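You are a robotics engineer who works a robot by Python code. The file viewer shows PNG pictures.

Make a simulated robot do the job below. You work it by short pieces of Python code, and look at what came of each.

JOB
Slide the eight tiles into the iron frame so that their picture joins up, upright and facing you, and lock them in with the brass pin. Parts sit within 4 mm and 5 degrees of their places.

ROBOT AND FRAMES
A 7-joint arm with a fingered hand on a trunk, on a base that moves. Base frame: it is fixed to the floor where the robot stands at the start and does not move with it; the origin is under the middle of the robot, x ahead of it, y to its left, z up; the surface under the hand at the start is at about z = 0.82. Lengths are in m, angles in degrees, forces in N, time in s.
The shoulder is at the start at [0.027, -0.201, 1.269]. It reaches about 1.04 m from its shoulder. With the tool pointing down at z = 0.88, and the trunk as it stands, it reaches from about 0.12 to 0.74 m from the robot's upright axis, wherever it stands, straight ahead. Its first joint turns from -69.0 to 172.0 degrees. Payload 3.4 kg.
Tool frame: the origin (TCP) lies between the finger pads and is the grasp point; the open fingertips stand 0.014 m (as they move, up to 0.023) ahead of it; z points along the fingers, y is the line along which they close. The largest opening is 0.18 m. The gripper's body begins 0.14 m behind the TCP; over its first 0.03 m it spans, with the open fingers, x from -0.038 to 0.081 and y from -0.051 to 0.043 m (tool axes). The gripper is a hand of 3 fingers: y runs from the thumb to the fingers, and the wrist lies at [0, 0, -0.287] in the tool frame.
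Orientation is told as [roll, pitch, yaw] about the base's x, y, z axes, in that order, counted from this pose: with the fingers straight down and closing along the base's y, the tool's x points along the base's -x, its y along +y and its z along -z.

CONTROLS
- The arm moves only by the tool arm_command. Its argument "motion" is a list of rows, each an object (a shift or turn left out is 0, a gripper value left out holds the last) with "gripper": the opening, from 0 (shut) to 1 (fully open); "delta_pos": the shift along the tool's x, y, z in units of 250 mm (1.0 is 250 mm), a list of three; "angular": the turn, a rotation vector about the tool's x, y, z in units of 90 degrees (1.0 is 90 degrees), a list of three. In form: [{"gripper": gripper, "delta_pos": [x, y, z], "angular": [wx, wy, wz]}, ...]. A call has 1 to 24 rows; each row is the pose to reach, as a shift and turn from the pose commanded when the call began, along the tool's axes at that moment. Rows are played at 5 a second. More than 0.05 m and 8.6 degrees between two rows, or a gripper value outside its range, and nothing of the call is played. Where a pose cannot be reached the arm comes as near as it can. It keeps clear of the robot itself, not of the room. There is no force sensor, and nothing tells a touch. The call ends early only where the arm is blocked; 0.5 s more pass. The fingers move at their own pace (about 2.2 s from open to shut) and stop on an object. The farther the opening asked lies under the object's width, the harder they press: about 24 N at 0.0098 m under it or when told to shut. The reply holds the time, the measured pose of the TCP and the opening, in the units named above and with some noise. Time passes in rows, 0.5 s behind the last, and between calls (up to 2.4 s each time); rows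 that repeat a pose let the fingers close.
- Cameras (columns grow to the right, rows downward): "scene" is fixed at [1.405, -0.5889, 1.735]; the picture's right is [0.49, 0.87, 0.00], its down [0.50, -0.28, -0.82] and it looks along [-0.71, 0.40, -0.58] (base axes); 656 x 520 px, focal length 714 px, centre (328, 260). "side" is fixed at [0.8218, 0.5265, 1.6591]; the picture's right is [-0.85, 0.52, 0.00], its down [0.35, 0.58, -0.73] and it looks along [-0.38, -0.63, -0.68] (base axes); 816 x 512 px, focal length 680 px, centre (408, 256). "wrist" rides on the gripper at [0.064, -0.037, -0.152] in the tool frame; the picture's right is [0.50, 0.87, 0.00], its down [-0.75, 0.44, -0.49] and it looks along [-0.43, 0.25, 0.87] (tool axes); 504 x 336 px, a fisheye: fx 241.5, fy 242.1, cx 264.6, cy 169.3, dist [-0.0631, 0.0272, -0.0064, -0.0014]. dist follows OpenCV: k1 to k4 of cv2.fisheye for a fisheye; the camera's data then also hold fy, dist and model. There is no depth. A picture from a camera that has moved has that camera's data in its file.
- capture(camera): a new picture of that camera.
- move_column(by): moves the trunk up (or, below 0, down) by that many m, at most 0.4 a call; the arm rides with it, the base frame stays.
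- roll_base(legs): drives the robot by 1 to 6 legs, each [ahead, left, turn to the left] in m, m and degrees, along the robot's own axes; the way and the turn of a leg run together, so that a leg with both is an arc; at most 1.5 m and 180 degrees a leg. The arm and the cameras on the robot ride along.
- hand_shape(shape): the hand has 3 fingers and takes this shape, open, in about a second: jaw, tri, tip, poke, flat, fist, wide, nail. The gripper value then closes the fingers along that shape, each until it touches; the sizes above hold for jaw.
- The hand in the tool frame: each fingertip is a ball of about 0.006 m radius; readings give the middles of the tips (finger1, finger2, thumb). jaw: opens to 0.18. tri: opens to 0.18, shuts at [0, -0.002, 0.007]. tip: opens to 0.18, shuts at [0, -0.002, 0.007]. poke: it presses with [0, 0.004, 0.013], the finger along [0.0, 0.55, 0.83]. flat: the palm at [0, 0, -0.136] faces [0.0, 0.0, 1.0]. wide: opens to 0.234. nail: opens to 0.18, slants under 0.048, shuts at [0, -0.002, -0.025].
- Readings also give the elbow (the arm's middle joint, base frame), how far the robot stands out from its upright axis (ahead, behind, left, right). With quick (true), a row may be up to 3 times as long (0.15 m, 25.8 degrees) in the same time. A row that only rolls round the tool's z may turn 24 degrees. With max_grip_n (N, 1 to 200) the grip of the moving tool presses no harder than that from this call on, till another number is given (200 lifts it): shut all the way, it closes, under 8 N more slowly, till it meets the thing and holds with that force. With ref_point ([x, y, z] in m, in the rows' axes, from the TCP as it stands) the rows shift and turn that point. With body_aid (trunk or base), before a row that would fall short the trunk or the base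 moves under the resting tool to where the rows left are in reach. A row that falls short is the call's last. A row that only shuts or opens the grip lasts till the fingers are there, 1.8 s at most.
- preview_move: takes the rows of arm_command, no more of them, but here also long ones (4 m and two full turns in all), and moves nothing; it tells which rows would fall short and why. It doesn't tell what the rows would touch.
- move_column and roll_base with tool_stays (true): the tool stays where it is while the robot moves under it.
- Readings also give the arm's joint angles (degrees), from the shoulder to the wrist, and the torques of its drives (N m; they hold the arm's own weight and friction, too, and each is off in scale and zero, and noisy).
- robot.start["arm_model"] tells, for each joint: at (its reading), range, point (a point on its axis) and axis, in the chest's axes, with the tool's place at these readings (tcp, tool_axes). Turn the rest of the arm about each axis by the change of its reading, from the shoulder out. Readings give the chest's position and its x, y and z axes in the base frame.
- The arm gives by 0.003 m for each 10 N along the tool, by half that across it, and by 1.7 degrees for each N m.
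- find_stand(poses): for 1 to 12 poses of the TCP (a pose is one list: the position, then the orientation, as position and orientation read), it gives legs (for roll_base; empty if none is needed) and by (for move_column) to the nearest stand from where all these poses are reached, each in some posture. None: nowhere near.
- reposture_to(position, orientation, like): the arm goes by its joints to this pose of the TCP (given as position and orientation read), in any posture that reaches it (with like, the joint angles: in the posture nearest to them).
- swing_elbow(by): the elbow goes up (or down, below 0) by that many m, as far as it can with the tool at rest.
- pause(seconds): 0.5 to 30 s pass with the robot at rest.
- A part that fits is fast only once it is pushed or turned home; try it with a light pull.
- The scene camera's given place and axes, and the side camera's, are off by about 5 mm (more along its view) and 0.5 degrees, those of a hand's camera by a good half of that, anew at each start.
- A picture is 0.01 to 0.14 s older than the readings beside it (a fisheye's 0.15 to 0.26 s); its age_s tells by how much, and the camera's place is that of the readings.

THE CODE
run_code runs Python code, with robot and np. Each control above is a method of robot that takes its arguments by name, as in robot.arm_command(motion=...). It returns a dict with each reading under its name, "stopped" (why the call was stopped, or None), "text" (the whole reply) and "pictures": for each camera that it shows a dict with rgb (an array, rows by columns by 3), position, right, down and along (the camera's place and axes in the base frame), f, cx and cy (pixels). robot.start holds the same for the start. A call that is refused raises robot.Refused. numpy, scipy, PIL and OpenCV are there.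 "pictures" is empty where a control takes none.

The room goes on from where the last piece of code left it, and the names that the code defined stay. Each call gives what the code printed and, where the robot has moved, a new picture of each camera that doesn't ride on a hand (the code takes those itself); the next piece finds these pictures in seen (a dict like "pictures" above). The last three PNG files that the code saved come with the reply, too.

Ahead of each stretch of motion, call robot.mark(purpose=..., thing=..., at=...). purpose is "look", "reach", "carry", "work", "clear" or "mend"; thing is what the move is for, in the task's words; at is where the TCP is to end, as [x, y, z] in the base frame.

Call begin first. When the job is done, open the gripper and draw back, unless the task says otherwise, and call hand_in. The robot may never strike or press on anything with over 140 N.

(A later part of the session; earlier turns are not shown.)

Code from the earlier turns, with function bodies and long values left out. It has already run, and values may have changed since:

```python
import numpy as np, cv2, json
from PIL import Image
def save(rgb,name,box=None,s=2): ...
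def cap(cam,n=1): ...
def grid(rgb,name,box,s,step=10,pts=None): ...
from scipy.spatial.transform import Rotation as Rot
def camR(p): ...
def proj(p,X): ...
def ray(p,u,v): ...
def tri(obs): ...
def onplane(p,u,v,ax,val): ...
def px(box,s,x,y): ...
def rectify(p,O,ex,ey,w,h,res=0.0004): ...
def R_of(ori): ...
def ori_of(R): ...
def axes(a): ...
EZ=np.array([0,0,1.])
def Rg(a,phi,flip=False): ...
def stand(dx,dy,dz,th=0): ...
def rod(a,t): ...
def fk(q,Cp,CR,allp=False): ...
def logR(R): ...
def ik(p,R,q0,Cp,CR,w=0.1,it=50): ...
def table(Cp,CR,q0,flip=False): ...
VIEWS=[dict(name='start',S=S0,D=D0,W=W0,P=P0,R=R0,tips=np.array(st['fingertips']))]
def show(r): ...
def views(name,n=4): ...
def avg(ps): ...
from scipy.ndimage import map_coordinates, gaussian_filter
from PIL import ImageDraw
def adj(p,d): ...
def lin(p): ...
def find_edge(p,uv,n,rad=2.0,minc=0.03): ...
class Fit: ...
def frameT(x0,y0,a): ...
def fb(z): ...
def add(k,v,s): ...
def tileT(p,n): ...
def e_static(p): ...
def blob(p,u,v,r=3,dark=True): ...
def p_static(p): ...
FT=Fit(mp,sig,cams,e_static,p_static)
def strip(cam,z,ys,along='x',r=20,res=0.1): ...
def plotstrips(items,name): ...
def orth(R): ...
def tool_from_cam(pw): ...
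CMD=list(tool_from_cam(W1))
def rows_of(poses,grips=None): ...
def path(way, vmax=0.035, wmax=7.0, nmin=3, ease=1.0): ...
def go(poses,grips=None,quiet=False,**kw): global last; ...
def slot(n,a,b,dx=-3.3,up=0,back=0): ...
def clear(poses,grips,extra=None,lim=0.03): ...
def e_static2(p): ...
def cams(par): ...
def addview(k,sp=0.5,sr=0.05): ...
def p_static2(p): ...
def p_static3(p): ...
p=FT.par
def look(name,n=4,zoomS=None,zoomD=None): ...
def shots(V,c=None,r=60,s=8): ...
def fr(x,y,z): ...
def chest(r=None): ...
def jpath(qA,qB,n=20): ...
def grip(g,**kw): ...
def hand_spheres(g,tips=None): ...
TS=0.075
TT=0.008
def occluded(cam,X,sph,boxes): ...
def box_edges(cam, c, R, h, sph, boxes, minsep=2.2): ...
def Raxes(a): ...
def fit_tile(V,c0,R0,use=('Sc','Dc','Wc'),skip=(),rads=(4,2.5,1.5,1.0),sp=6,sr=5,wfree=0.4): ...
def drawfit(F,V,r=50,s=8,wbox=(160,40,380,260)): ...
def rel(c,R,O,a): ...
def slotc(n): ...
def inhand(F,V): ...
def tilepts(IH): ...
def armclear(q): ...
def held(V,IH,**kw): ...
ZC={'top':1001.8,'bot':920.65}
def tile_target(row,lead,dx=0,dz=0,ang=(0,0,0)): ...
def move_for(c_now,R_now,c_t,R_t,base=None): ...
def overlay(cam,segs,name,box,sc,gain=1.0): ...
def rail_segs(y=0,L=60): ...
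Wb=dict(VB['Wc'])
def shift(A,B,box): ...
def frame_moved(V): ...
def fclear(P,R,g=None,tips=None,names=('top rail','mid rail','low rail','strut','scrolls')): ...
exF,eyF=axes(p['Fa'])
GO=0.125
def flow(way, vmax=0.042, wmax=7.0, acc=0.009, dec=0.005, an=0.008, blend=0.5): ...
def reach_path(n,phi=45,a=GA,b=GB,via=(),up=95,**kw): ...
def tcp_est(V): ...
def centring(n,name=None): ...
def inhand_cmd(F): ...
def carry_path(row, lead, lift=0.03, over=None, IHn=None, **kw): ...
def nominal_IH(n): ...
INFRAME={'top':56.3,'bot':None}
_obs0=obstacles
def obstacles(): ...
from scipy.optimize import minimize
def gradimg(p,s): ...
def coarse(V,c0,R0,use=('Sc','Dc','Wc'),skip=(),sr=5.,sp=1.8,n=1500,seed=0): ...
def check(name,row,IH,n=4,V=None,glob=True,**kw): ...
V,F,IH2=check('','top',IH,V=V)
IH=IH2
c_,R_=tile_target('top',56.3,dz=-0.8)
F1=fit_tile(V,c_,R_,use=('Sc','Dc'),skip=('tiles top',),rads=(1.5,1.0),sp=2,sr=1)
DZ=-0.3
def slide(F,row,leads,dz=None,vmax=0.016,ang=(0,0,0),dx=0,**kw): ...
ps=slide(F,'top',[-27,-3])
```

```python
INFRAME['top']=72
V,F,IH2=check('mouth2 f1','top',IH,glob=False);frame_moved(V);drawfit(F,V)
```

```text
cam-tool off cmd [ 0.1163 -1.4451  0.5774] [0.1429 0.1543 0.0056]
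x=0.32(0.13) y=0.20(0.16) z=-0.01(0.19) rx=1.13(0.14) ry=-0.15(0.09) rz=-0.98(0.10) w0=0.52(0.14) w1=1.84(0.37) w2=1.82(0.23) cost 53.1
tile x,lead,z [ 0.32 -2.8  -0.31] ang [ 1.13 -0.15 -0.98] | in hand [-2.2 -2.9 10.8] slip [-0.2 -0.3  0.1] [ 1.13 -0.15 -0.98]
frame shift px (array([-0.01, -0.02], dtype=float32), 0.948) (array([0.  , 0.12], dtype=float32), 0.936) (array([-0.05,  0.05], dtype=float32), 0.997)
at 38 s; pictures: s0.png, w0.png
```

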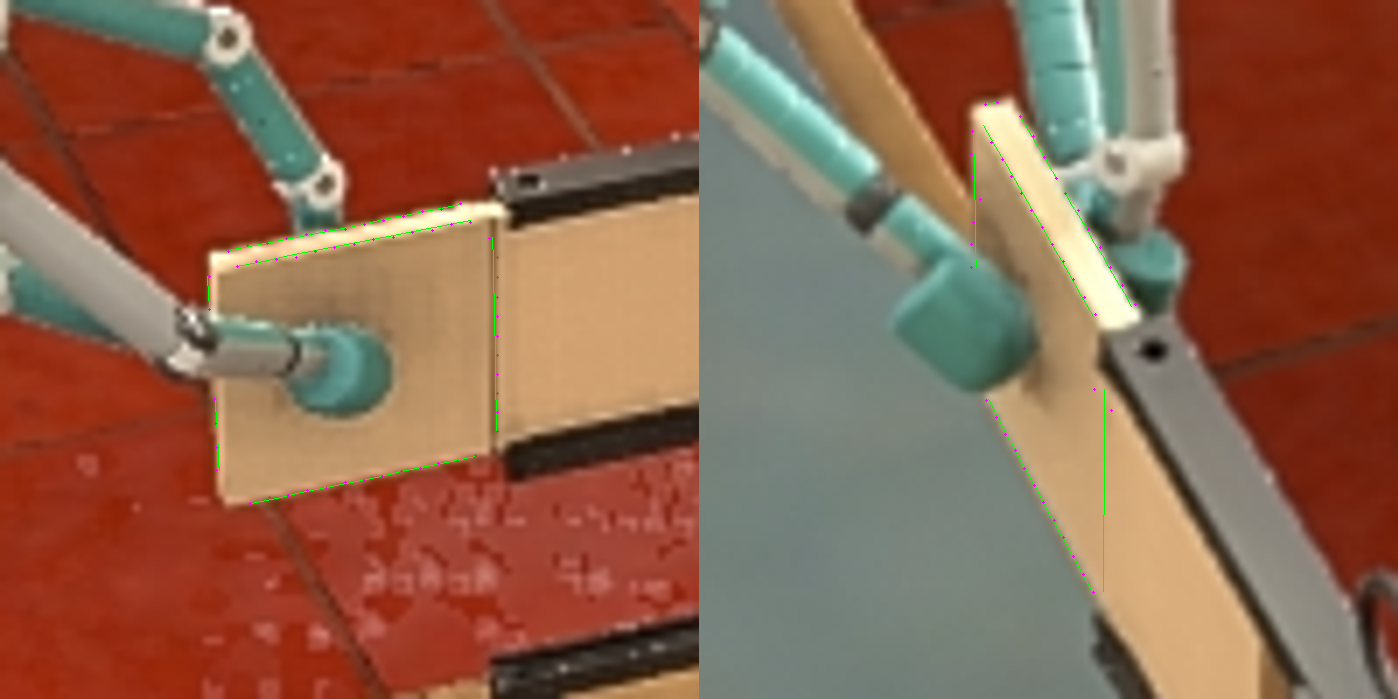

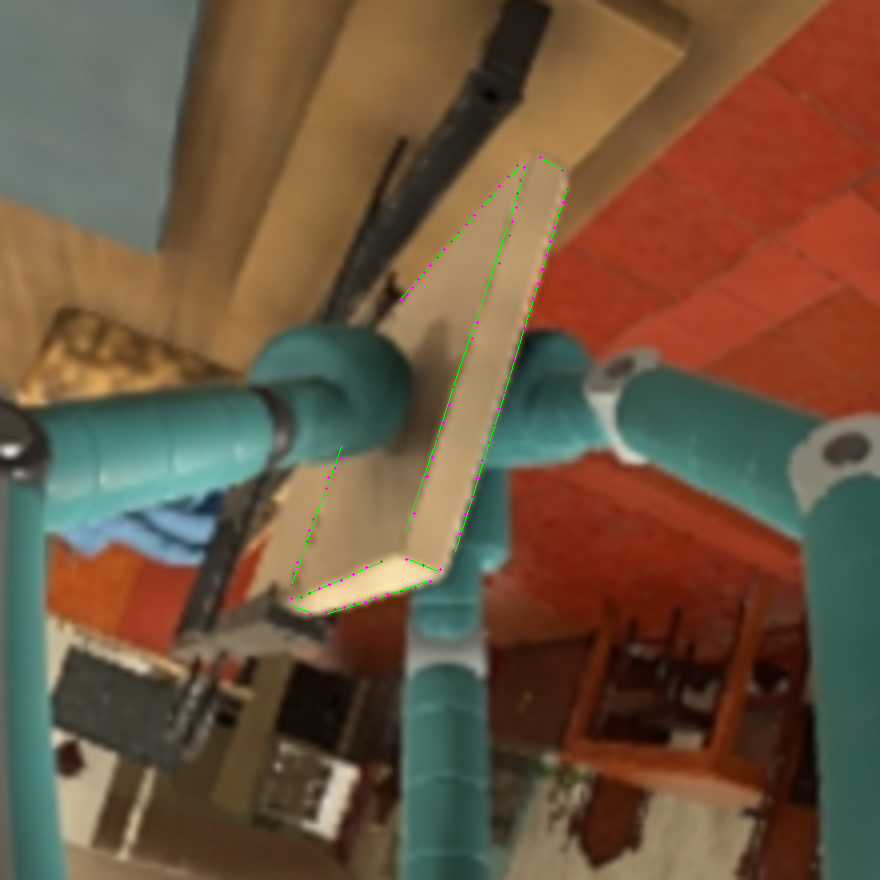

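```python
IH=IH2
for lead in (60,70,80,87):
    P_,R_=move_for(F.c,F.R,*tile_target('top',lead,dz=0))
    print(lead,[{k:float(v) for k,v in fclear(P_,R_,names=('top rail','mid rail'),**kw).items()} for kw in (dict(tips=V['tips']),dict(g=0.08),dict(g=GO))])
```

```text
60 [{'top rail': -2.2, 'mid rail': 18.4}, {'top rail': -0.1, 'mid rail': 15.3}, {'top rail': 0.2, 'mid rail': 14.1}]
70 [{'top rail': -2.2, 'mid rail': 18.4}, {'top rail': -0.1, 'mid rail': 15.2}, {'top rail': 0.2, 'mid rail': 13.9}]
80 [{'top rail': -2.2, 'mid rail': 18.4}, {'top rail': -0.1, 'mid rail': 15.2}, {'top rail': 0.2, 'mid rail': 13.9}]
87 [{'top rail': -2.2, 'mid rail': 18.4}, {'top rail': -0.1, 'mid rail': 15.2}, {'top rail': 0.2, 'mid rail': 13.9}]
at 38 s; pictures: none, as the robot has not moved
```

```python
uS=proj(V['Sc'],F.c)[0].astype(int)-50;uD=proj(V['Dc'],F.c)[0].astype(int)-50
for n,o in {'joint dot':[(V['Sc'],*px(uS,7,326,184)),(V['Dc'],*px(uD,7,1114-699,160))],'knuckle dot':[(V['Sc'],*px(uS,7,227,37))]}.items():
    if len(o)>1:
        X,r_=tri(o);print(n,Raxes(p['Fa']).T@(X-fr(0,0,ZC['top']+37.5))*1e3,V['Rt'].T@(X-V['Pt'])*1e3,r_)
S=hand_spheres(0,V['tips']);X=(CMD[0]+S[:,:3]@CMD[1].T-fr(0,0,ZC['top']+37.5))@Raxes(p['Fa'])*1e3
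print(np.c_[X,S[:,3]*1e3][18:36].round(1))
shots(V,c=fr(0,-40,1035),r=35,s=13)
```

```text
joint dot [-12.8926 -43.096    8.0644] [-33.447   13.4151 -20.7501] [array([-0., -0.]), array([-0.,  0.])]
[[ -12.7  -67.8  -36.1    7. ]
 [ -32.5 -132.9  -18.    10. ]
 [ -12.8  -59.3  -43.6   11.5]
 [  -9.5  -52.2  -43.4    8.5]
 [  -6.2  -48.1  -40.4    5. ]
 [ -14.8 -132.1   85.3    8.5]
 [ -16.2 -124.    81.2    8.5]
 [ -17.6 -115.9   77.2    8.5]
 [ -19.  -107.7   73.1    8.5]
 [ -20.4  -99.6   69.     8.5]
 [ -21.9  -91.4   65.     8.5]
 [ -23.3  -83.3   60.9    8.5]
 [ -24.7  -75.1   56.9    8.5]
 [ -26.1  -67.    52.8    7. ]
 [ -24.6  -64.7   46.2    7. ]
 [ -23.   -62.5   39.5    7. ]
 [ -21.5  -60.3   32.9    7. ]
 [ -19.9  -58.1   26.2    7. ]]
at 38 s; pictures: s0.png, d0.png, w0.png
```

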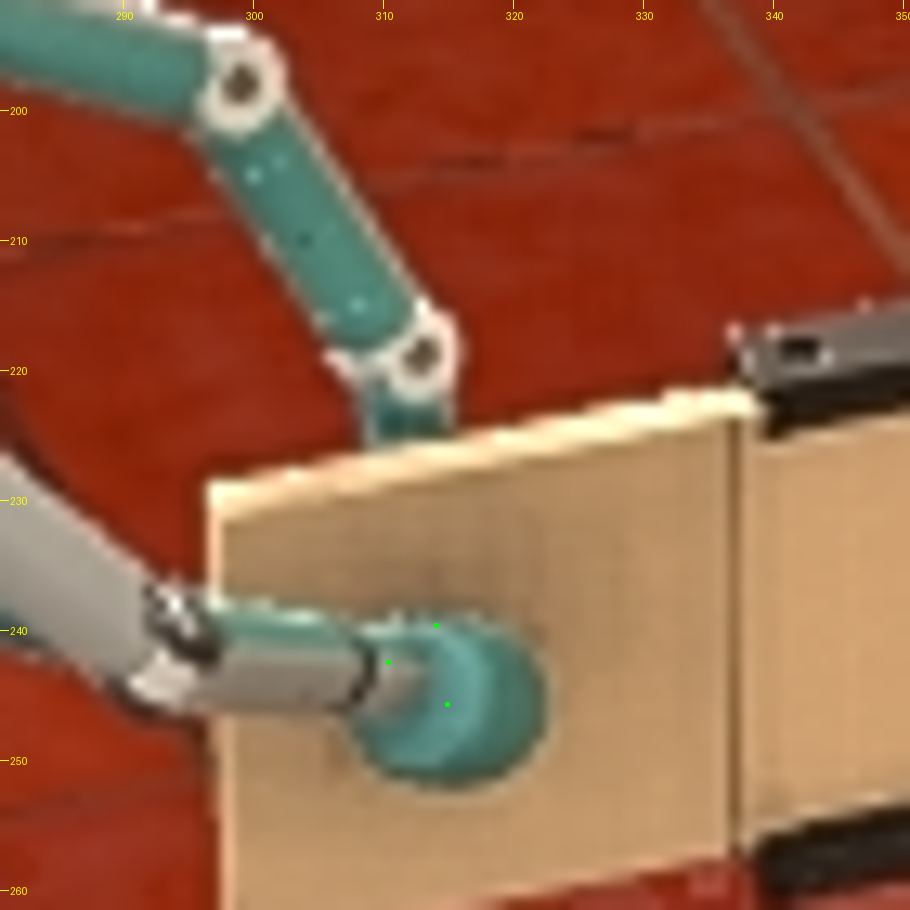

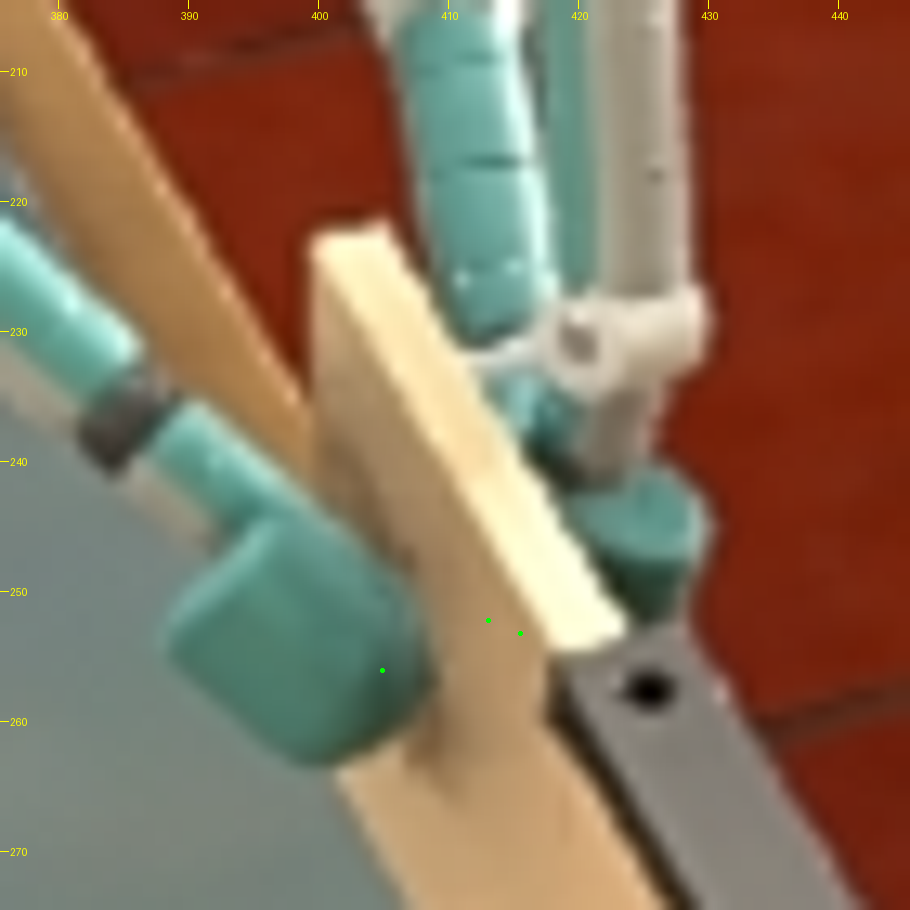

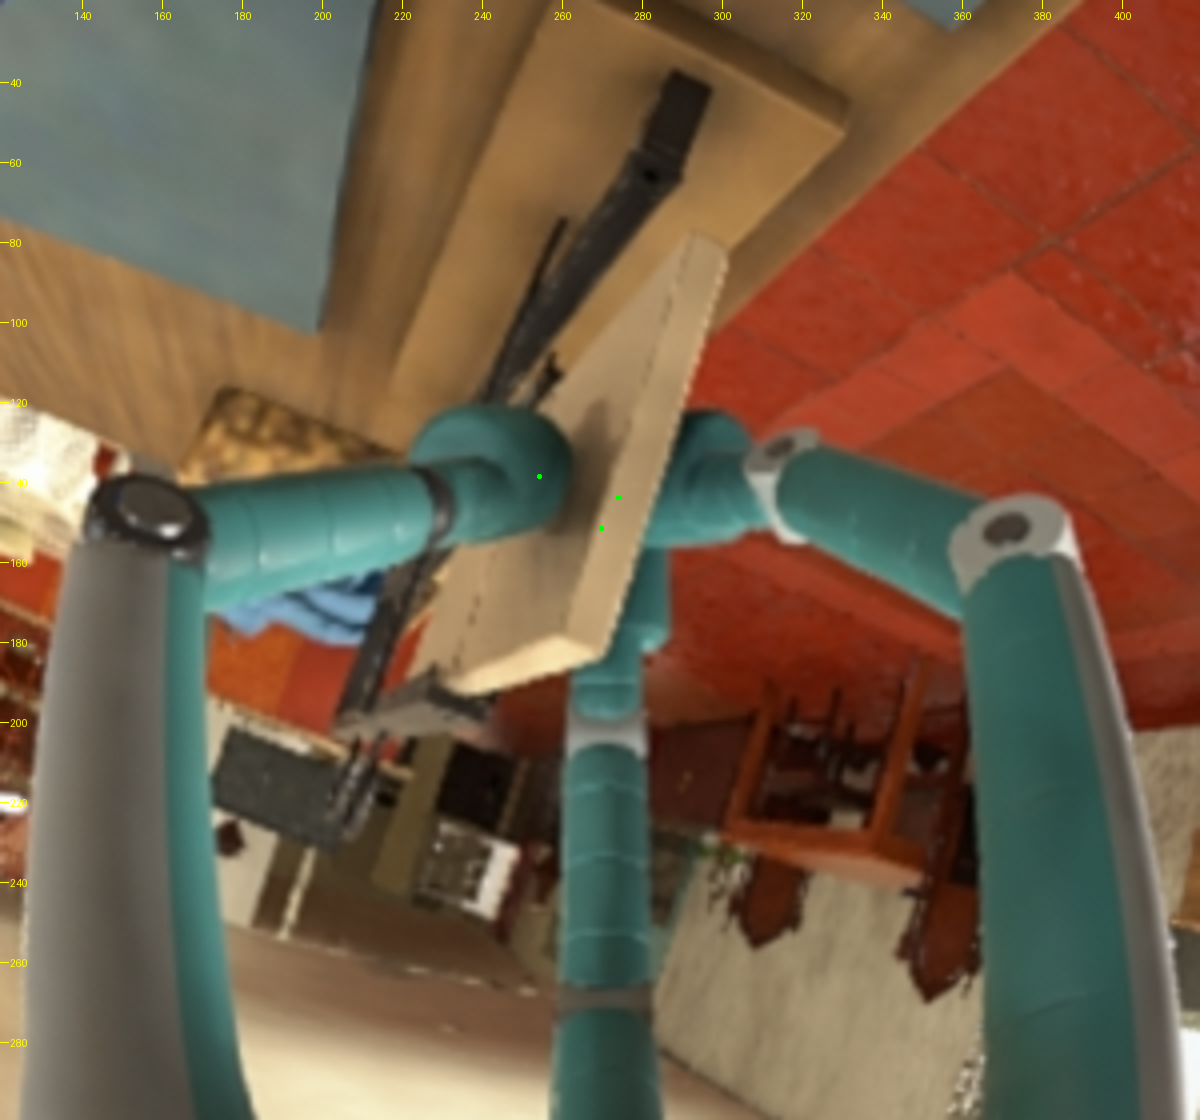

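```python
def slide2(F,row,way,vmax=0.02,**kw):
    W=[(*move_for(F.c,F.R,*tile_target(row,l,dx=dx,dz=dz,ang=ang)),0.003) for l,dx,dz,ang in way]
    kw.setdefault('acc',0.005)
    return flow(W,vmax=vmax,wmax=4,dec=0.007,an=0.012,**kw)
ps=slide2(F,'top',[(-1,0,0.0,(0.3,0,0)),(12,0,0.0,(0.2,0,0)),(35,-0.3,-0.2,(0,-1,0)),(82,-0.3,-0.3,(0,-1,0))]);print(len(ps))
go(ps,0.0)
```

```text
8
{'stopped': None, 't': 39.6, 'position': [0.4521, -0.0055, 1.0108], 'orientation': [3.4, -45.9, 76.2], 'finger_gap': 0.0106, 'fingertips': [[0.0051, 0.0037, 0.0042], [-0.0029, 0.005, 0.0069], [-0.0003, -0.0112, 0.0045]], 'joint angles': [73.5, 41.9, -79.0, 122.1, -99.5, 50.3, 89.8], 'joint torques': [17.65, -2.11, 6.5, 1.31, 0.29, -0.37, 0.02], 'elbow': [0.3811, -0.5594, 1.1792], 'robot x, y, heading': [0.059, -0.1194, -0.4], 'chest position': [0.0676, -0.1286, 1.2668]}
  off cmd mm [-0.638  -3.4866  3.2623] deg [ 0.0323 -0.2134  0.0882]
at 40 s; pictures: scene, side
```

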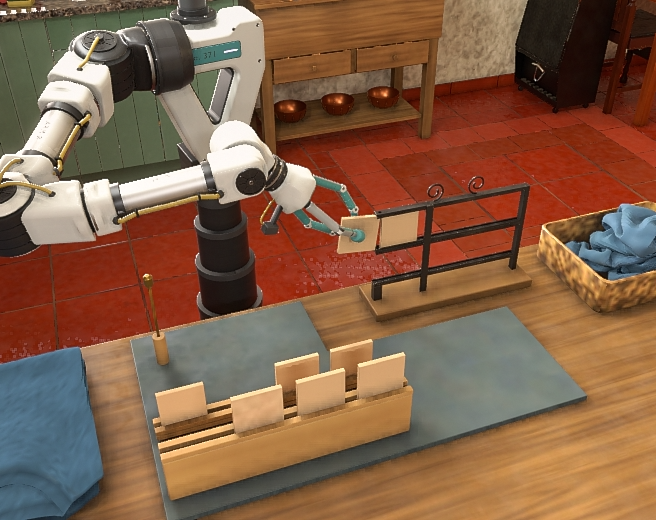

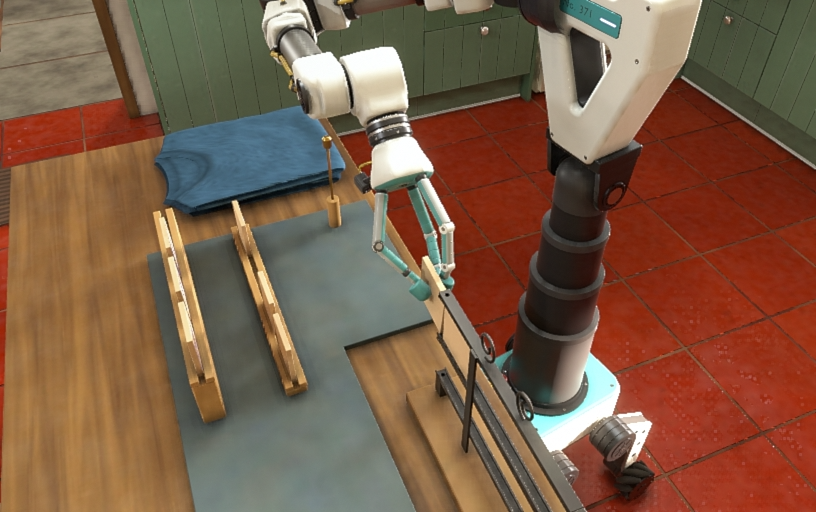

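```python
INFRAME['top']=157
V,F,IH2=check('in f1','top',IH,glob=False);frame_moved(V);drawfit(F,V)
```

```text
cam-tool off cmd [ 0.1627 -3.7166  4.192 ] [ 0.079  -0.1782 -0.0638]
x=2.03(0.17) y=-1.64(0.21) z=1.51(0.61) rx=-4.25(0.59) ry=0.27(0.16) rz=-0.51(0.13) w0=2.33(0.20) w1=1.40(0.97) w2=0.44(0.89) cost 37.5
tile x,lead,z [ 1.7  80.36  1.25] ang [-4.24 -0.73 -0.55] | in hand [-2.3 -4.9  8.5] slip [-0.1 -2.  -2.3] [-4.25  0.27 -0.51]
Traceback (most recent call last):
  File "code56", line 3, in <module>
    V,F,IH2=check('in f1','top',IH,glob=False);frame_moved(V);drawfit(F,V)
                                               ~~~~~~~~~~~^^^
  File "code39", line 10, in frame_moved
    def frame_moved(V): print('frame shift px',shift(S0,V['S'],(388,178,452,208)),shift(S0,V['S'],(335,293,400,332)),shift(S0,V['S'],(470,268,506,298)))
                                                                                  ~~~~~^^^^^^^^^^^^^^^^^^^^^^^^^^^^^
  File "code39", line 9, in shift
    M=np.eye(2,3,dtype=np.float32);cc,M=cv2.findTransformECC(a,b,M,cv2.MOTION_TRANSLATION,(3,50,1e-5),None,1);return M[:,2].round(2),round(cc,3)
                                        ~~~~~~~~~~~~~~~~~~~~^^^^^^^^^^^^^^^^^^^^^^^^^^^^^^^^^^^^^^^^^^^^^^^^^
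cv2.error: OpenCV(4.12.0) /io/opencv/modules/video/src/ecc.cpp:589: error: (-7:Iterations do not converge) The algorithm stopped before its convergence. The correlation is going to be minimized. Images may be uncorrelated or non-overlapped in function 'findTransformECC'
at 40 s; pictures: none, as the robot has not moved
```

```python
VM=V
shots(V,c=fr(0,70,1000),r=40,s=12)
grid(V['W']['rgb'],'w0.png',(190,60,320,220),8,10)
```

```text
at 40 s; pictures: s0.png, d0.png, w0.png
```

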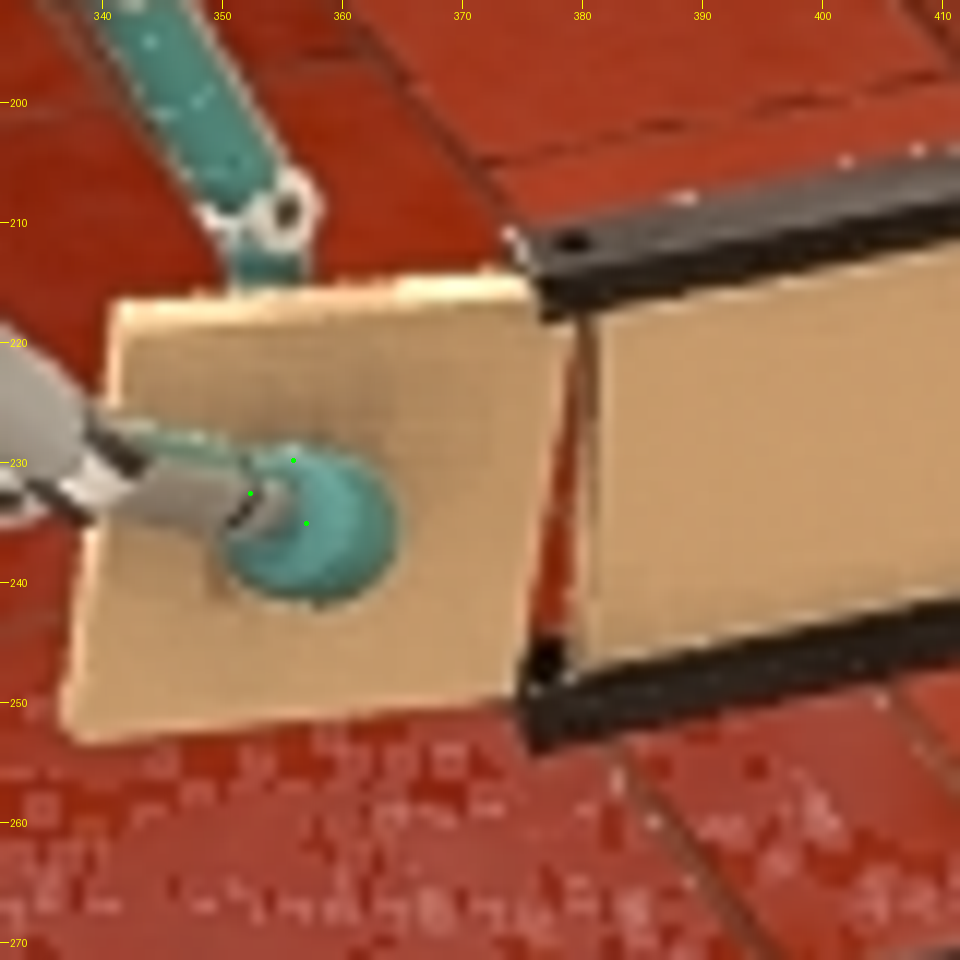

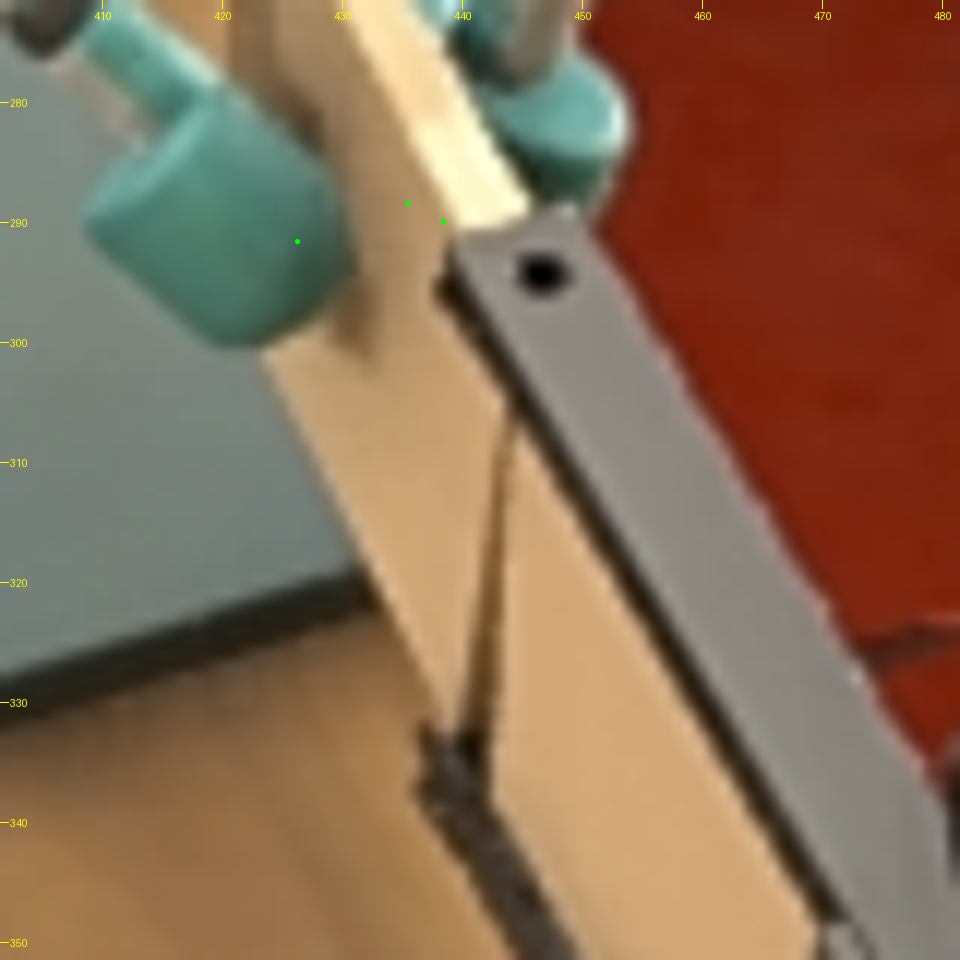

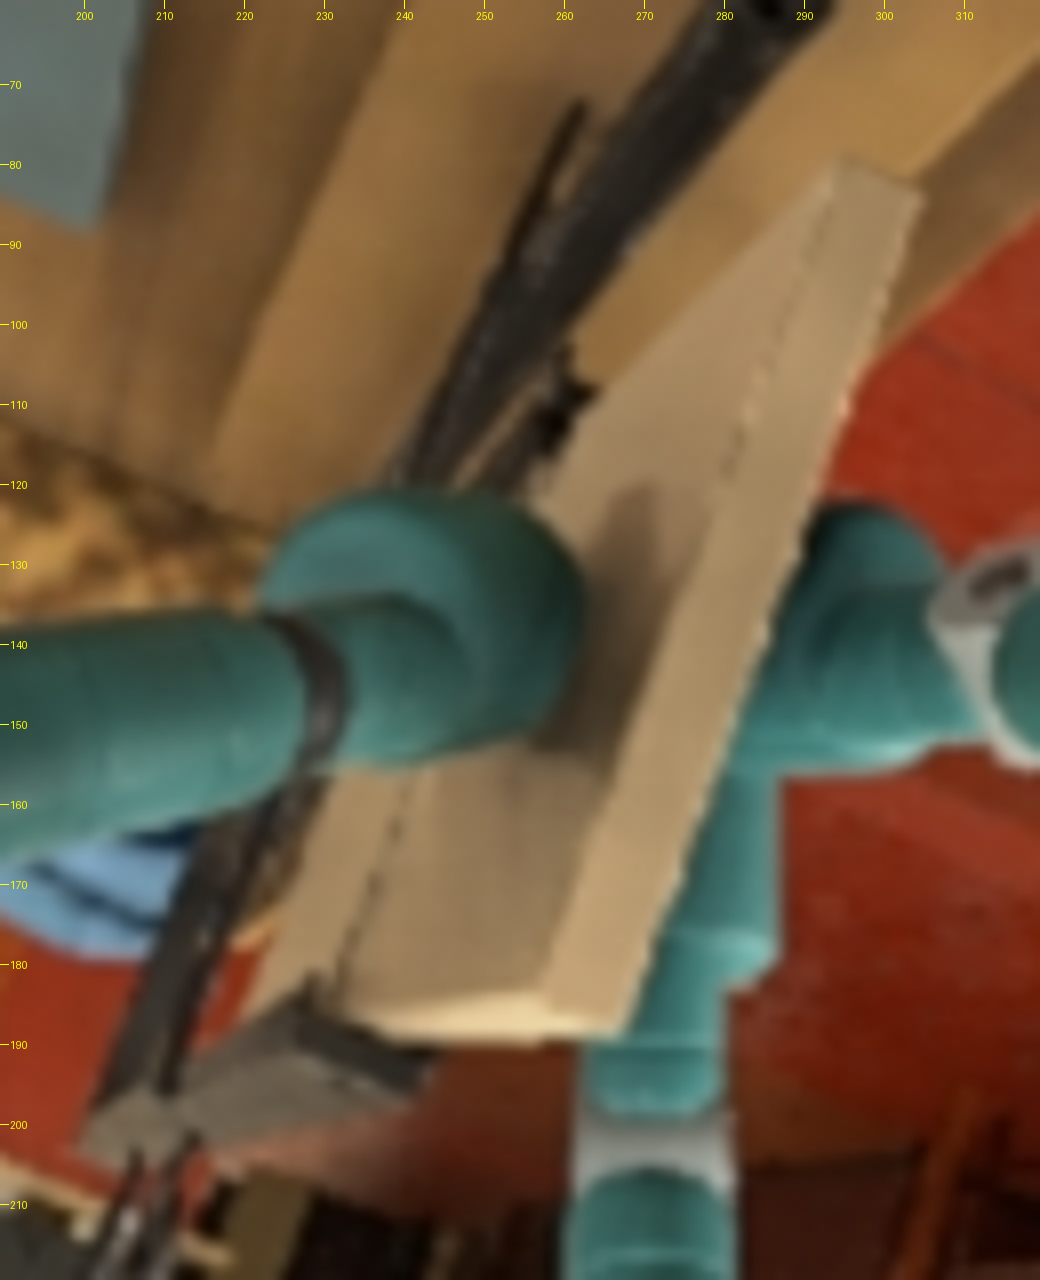

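```python
def darkblob(p_,u,r=2.6):
    g=np.asarray(p_['rgb'],float).mean(2);u=np.array(u,float)
    for it in range(4):
        s=np.arange(-r,r+.01,.2);X,Y=np.meshgrid(s,s);m=np.hypot(X,Y)<=r
        v=map_coordinates(g,[u[1]+Y[m],u[0]+X[m]],order=1);th=v.min()+0.6*(np.percentile(v,70)-v.min());w=np.maximum(th-v,0)
        u=u+np.array([(w*X[m]).sum(),(w*Y[m]).sum()])/w.sum()
    return u
def fit_frame(V,x0=None,holes=('top','bot'),rads=(2,1.2,1.0),hand=True):
    p=FT.par;par=dict(zip(('Fx','Fy','Fa'),x0 or (p['Fx'],p['Fy'],p['Fa'])));h=p['hw'];L=p['L2'];zt=p['zt'];zB=838
    sph=None
    if hand:
        sph=hand_spheres(0,V['tips']);sph=np.c_[V['Pt']+sph[:,:3]@V['Rt'].T,sph[:,3]+0.004]
    for k in ('Sc','Dc'): lin(V[k])
    def E0(q):
        f=frameT(q['Fx'],q['Fy'],q['Fa']);E=[]
        for a,b in ((15,50),(50,90),(225,260),(260,300)):
            E+=[('Sc',f(h,a,zt),f(h,b,zt),0,1),('Dc',f(h,a,zt),f(h,b,zt),0,1),('Dc',f(-h,a,zt),f(-h,b,zt),0,1)]
        E+=[('Sc',f(h,L,zt),f(h,L,zB),.05,.95),('Dc',f(-h,0,zt),f(h,0,zt),.25,.75),('Sc',f(-h,0,p['zbl']),f(-h,0,zB),.1,.85)]
        return E
    keep=[not occluded(V[c],np.linspace(A,B,5),sph,[]).any() for c,A,B,_,_ in E0(par)]
    hz={'top':zt,'bot':p['zbf']};f=frameT(*par.values());H=[]
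    for k in holes:
        X=f(0,p['hy'],hz[k])
        if not occluded(V['Dc'],X[None],sph,[]).any(): H.append((k,darkblob(V['Dc'],proj(V['Dc'],X)[0])))
    F=Fit(par,{'Fx':10,'Fy':10,'Fa':2},lambda q:{k:V[k] for k in ('Sc','Dc')},lambda q:[e for e,k in zip(E0(q),keep) if k],
          lambda q:[('Dc',frameT(q['Fx'],q['Fy'],q['Fa'])(0,p['hy'],hz[k]),u,0.15) for k,u in H])
    return F.run(rads)
def asview(v):
    v=dict(v);p=FT.par
    v['Sc']=adj(v['S'],[p['S%d'%i] for i in range(6)]);v['Dc']=adj(v['D'],[p['D%d'%i] for i in range(6)]);v['Pt'],v['Rt']=tool_from_cam(v['W']);return v
F0=fit_frame(asview(VIEWS[0]));F0.report();FRAME0=(p['Fx'],p['Fy'],p['Fa']);print(FRAME0,[x.round(2) for x in F0.res(F0.par,True)[-2:]])
FB=np.array(FRAME0)-np.array([F0.par[k] for k in ('Fx','Fy','Fa')])
uD=proj(VM['Dc'],fr(0,70,1000))[0].astype(int)-40
hole=onplane(VM['Dc'],*px(uD,12,543,273),2,p['zt']*1e-3);g0=(hole-eyF*p['hy']*1e-3)*1e3;print(g0)
F2=fit_frame(VM,(g0[0],g0[1],p['Fa']),rads=(3,2,1.2,1));F2.report();print([x.round(2) for x in F2.res(F2.par,True)[-2:]])
F2.draw('Sc','s0.png',(330,165,560,330),5);F2.draw('Dc','d0.png',(390,260,600,512),4)
```

```text
Fx=449.30(0.10) Fy=-37.03(0.14) Fa=10.51(0.03) cost 16.8
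(np.float64(449.40159149284807), np.float64(-37.242590671886255), np.float64(10.477133043120329)) [array([-0.14, -0.07]), array([-0.23, -0.01])]
[ 463.4945   34.5144 1044.9862]
Fx=463.72(0.09) Fy=34.42(0.14) Fa=10.27(0.03) cost 22.0
[array([-0.11, -0.12]), array([-0.18, -0.1 ])]
at 40 s; pictures: s0.png, d0.png
```

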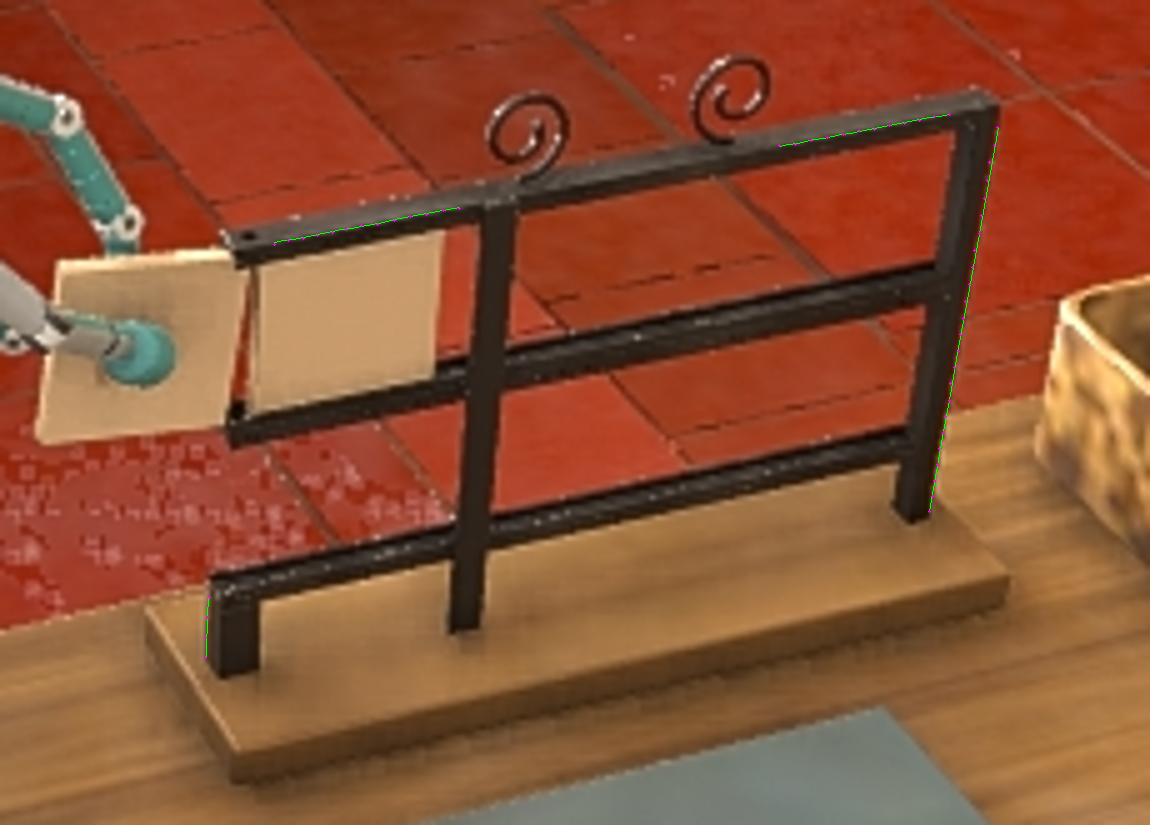

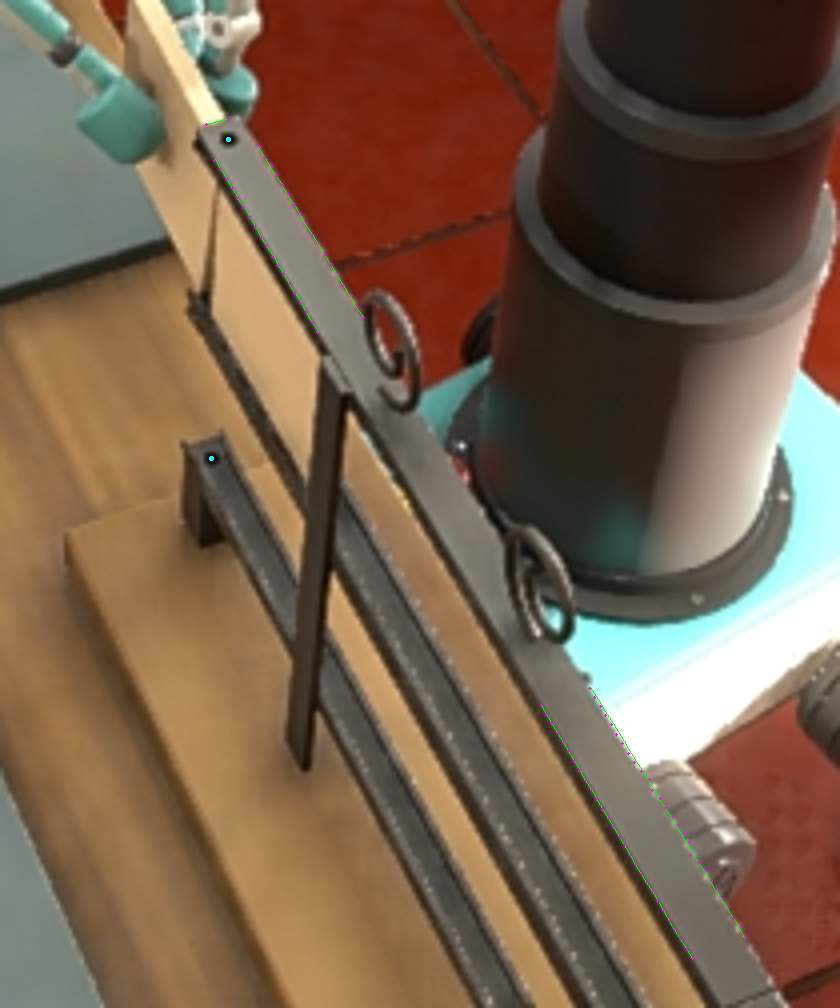

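```python
def set_frame(F2):
    for k,b in zip(('Fx','Fy','Fa'),FB): FT.par[k]=F2.par[k]+b
    global exF,eyF
    exF,eyF=axes(FT.par['Fa'])
Vin=[v for v in VIEWS if v['name']=='in n2'][0]
c_,R_=tile_target('top',56.3,dz=-0.5);INFRAME['top']=None
Fi=fit_tile(Vin,c_,R_,rads=(2,1.3,1),wfree=1.5);Wi=Fi.camf(Fi.par)['Wc'];print(rel(Fi.c,Fi.R,fr(0,-37.5,ZC['top']),p['Fa']))
def endface(cam,y=0,z0=ZC['top']+37.5):
    im=rectify(cam,fr(-15,y,z0+12),exF,-EZ,0.03,0.024,res=0.00005);im=np.clip(255*(im/255.)**(1/1.5),0,255).astype(np.uint8)
    im=Image.fromarray(im);d=ImageDraw.Draw(im)
    for t in range(-12,13,2): d.line([(0,(12-t)*20),(12,(12-t)*20)],fill=(0,255,0));d.text((14,(12-t)*20-5),str(t),fill=(0,255,0))
    for t in range(-14,15,2): d.line([((15+t)*20,0),((15+t)*20,10)],fill=(0,255,0));d.text(((15+t)*20-4,12),str(t),fill=(0,255,0))
    return np.array(im)
Ve=[v for v in VIEWS if v['name']=='mouth n2'][0];c_,R_=tile_target('top',-14.5,ang=(0.7,-0.3,0.7));Fe=fit_tile(Ve,c_,R_,rads=(2,1.3,1),wfree=1.5);We=Fe.camf(Fe.par)['Wc']
print(rel(Fe.c,Fe.R,fr(0,-37.5,ZC['top']),p['Fa']))
Image.fromarray(np.vstack([np.hstack([endface(Wi),endface(We)]),np.hstack([endface(Wi,z0=ZC['top']-40.5),endface(We,z0=ZC['top']-40.5)]),np.hstack([endface(Wb,z0=ZC['top']-40.5),endface(We,z0=ZC['bot']-40.5)])])).save('w1.png')
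set_frame(F2);INFRAME['top']=83
c_,R_=tile_target('top',4,dz=1,ang=(-6,-0.7,-0.5));c_,R_=coarse(VM,c_,R_,sr=2);F=fit_tile(VM,c_,R_,rads=(2,1.3,1),wfree=1.5);F.report();print(rel(F.c,F.R,fr(0,-37.5,ZC['top']),p['Fa']));drawfit(F,VM)
def corners(F,row):
    for n,l in (('lead bottom',(0,1,-1)),('lead top',(0,1,1))): print(n,(Raxes(FT.par['Fa']).T@(F.c+F.R@(np.array(l)*0.0375)-fr(0,0,ZC[row]+37.5*l[2]))*1e3).round(2))
corners(F,'top')
```

```text
(array([-0.3627, 56.443 ,  0.012 ]), array([-0.9702, -0.2176, -0.1743]))
(array([  0.4292, -14.2522,   0.1914]), array([ 0.6629, -0.3291,  0.8081]))
coarse [-56.3, -56.2, -56.2, -56.2, -56.2, -56.1, -56.0, -55.8]
x=0.06(0.11) y=0.12(0.15) z=0.14(0.18) rx=0.16(0.19) ry=0.12(0.10) rz=0.11(0.09) w0=0.59(0.13) w1=1.11(0.39) w2=1.59(0.21) cost 42.8
(array([-0.9403,  4.7015,  3.2323]), array([-5.9868, -0.3389, -0.276 ]))
lead bottom [-0.54  0.58 -0.47]
lead top [-0.96  8.41 -0.88]
at 40 s; pictures: w1.png, s0.png, w0.png
```

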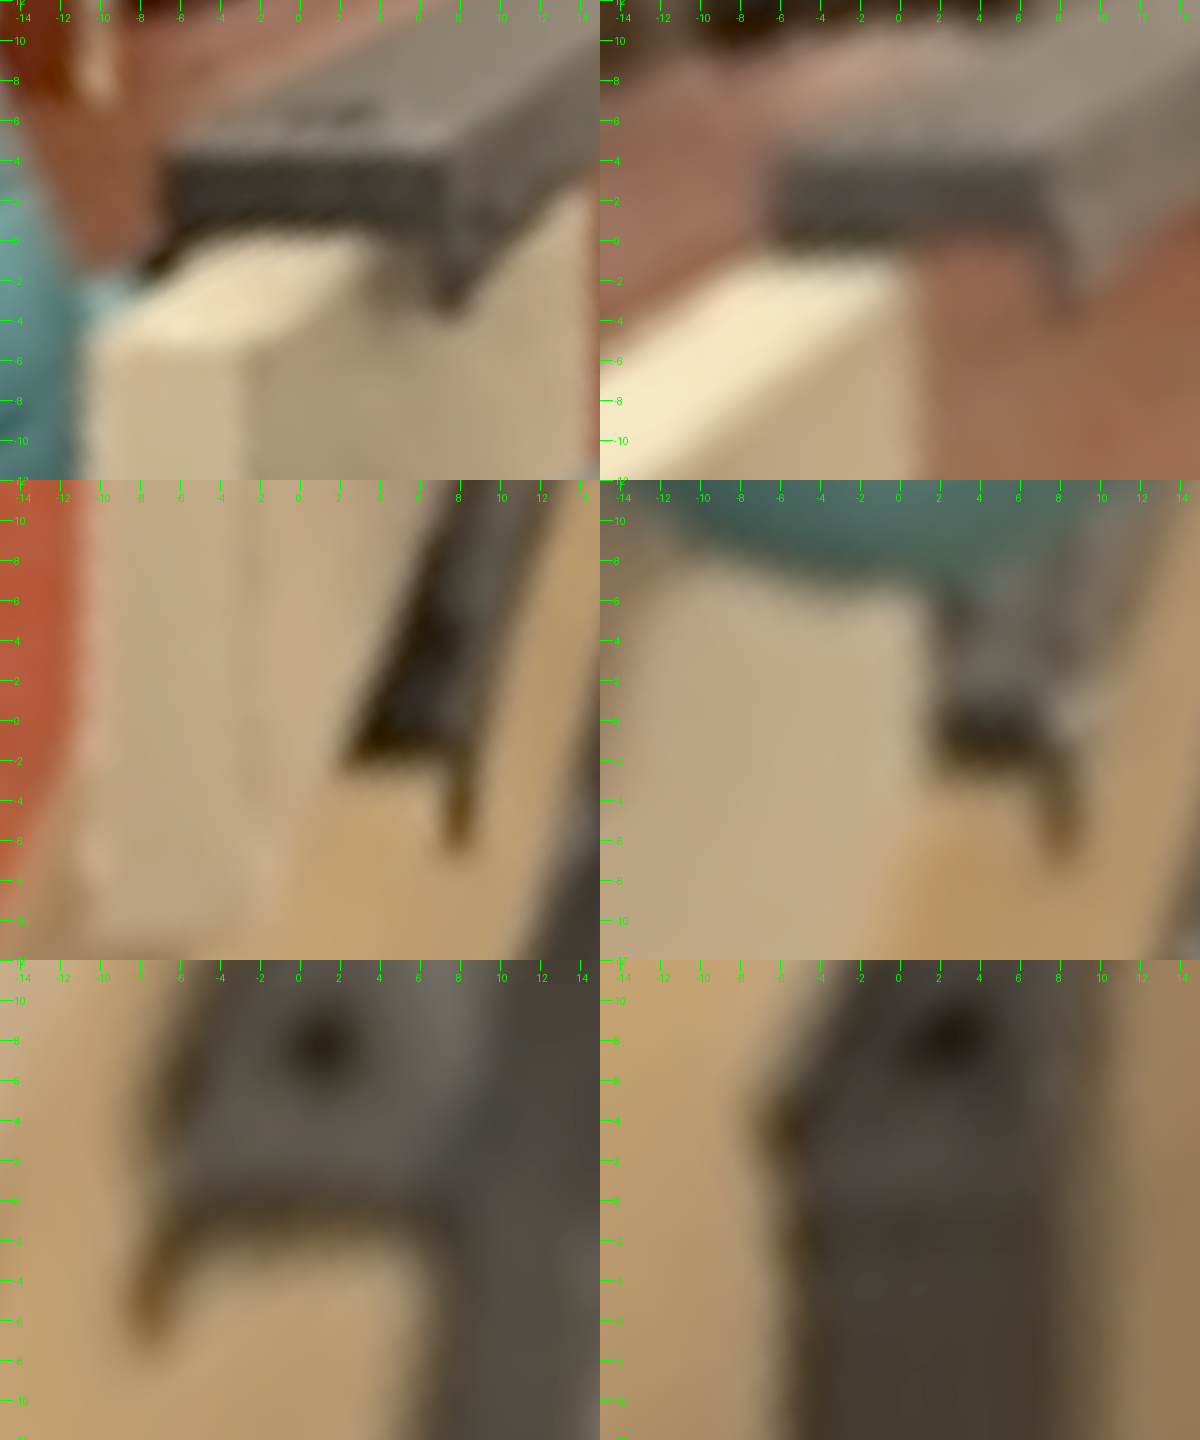

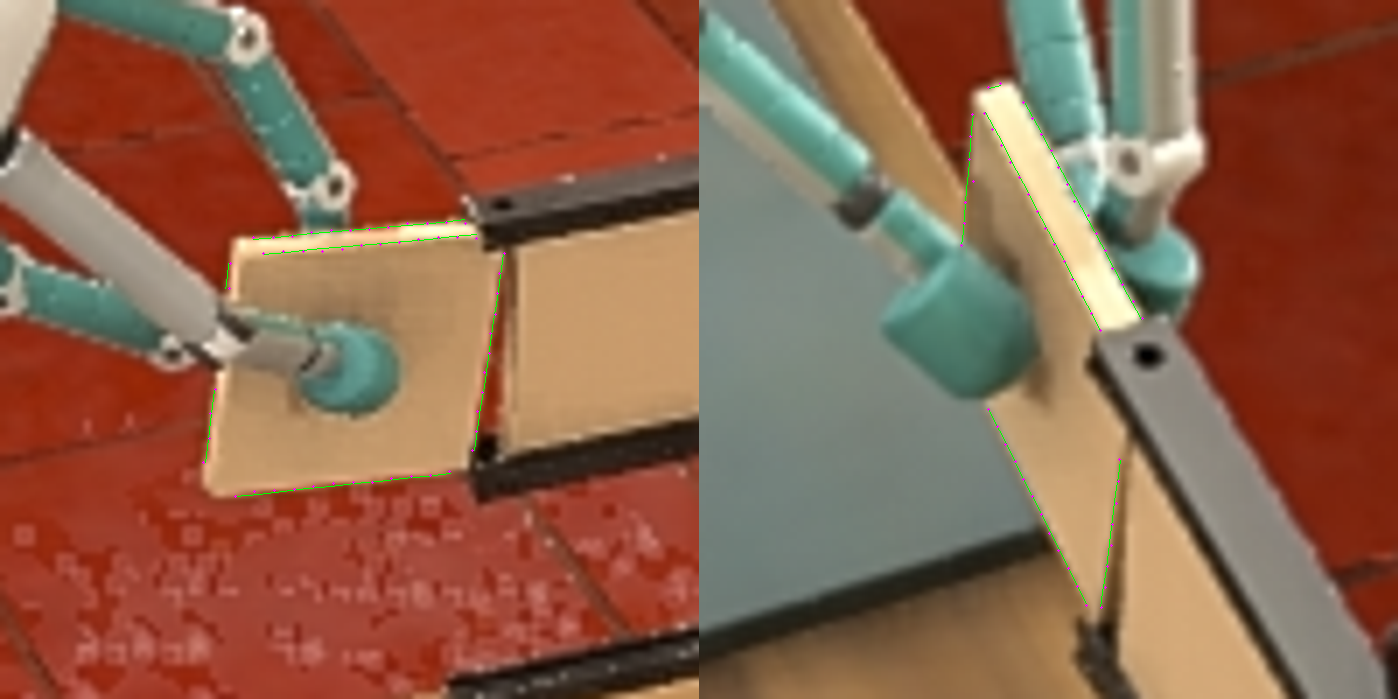

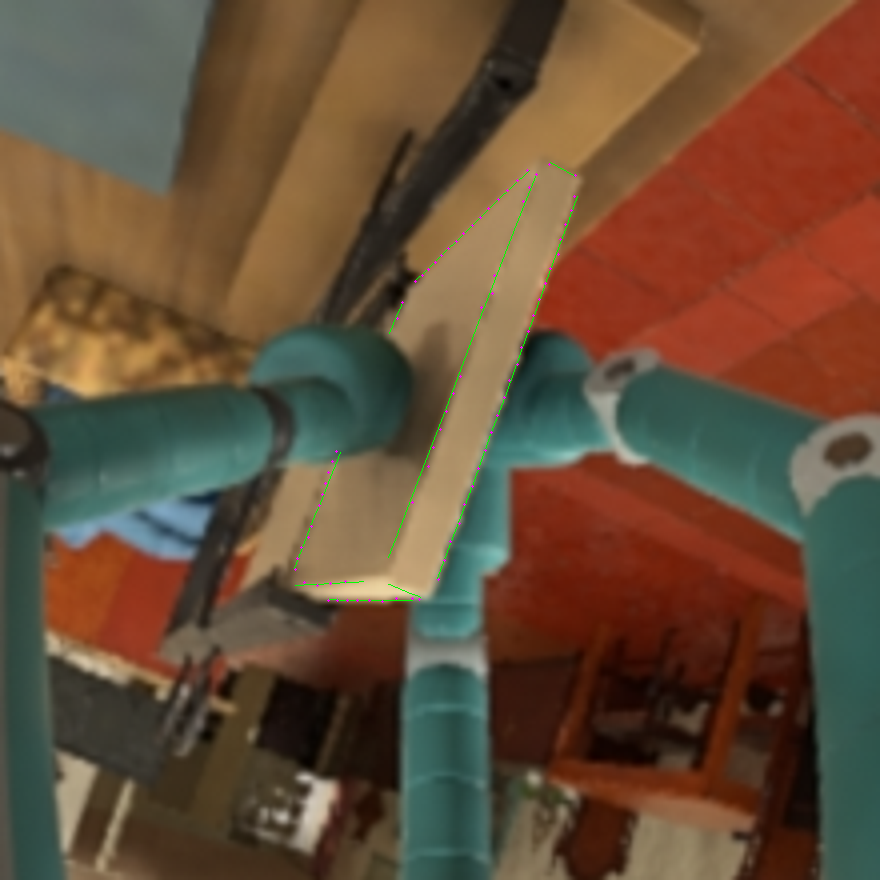

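```python
DZ=1.3
base=(VM['Pt']+np.array([0.1,0.5,-0.9])*1e-3,CMD[1].copy())
w1=(CMD[0]-eyF*0.016+EZ*0.0025,CMD[1].copy(),0.003)
w2=move_for(F.c,F.R,*tile_target('top',-9,dz=DZ,ang=(0.3,0,0)),base=base)
IH=(base[1].T@(F.c-base[0]),base[1].T@F.R)
ps=flow([w1,w2],vmax=0.012,wmax=3);print(len(ps))
robot.mark(purpose='mend',thing='tile DE (top row, second)',at=[float(x) for x in w2[0]])
go(ps,0.0)
```

```text
6
{'stopped': None, 't': 41.5, 'position': [0.4525, -0.0192, 1.0097], 'orientation': [5.1, -52.2, 75.0], 'finger_gap': 0.0104, 'fingertips': [[0.0051, 0.0037, 0.0042], [-0.0029, 0.005, 0.0069], [0.0001, -0.0096, 0.0055]], 'joint angles': [67.7, 48.3, -77.9, 123.4, -96.2, 42.2, 81.0], 'joint torques': [17.68, 1.02, 7.95, 2.82, 0.81, -0.51, 0.06], 'elbow': [0.3406, -0.589, 1.1629], 'robot x, y, heading': [0.059, -0.1195, -0.4], 'chest position': [0.0688, -0.1268, 1.2671]}
  off cmd mm [1.0439 0.2846 1.6922] deg [ 0.1644  0.0853 -0.109 ]
at 42 s; pictures: scene, side
```

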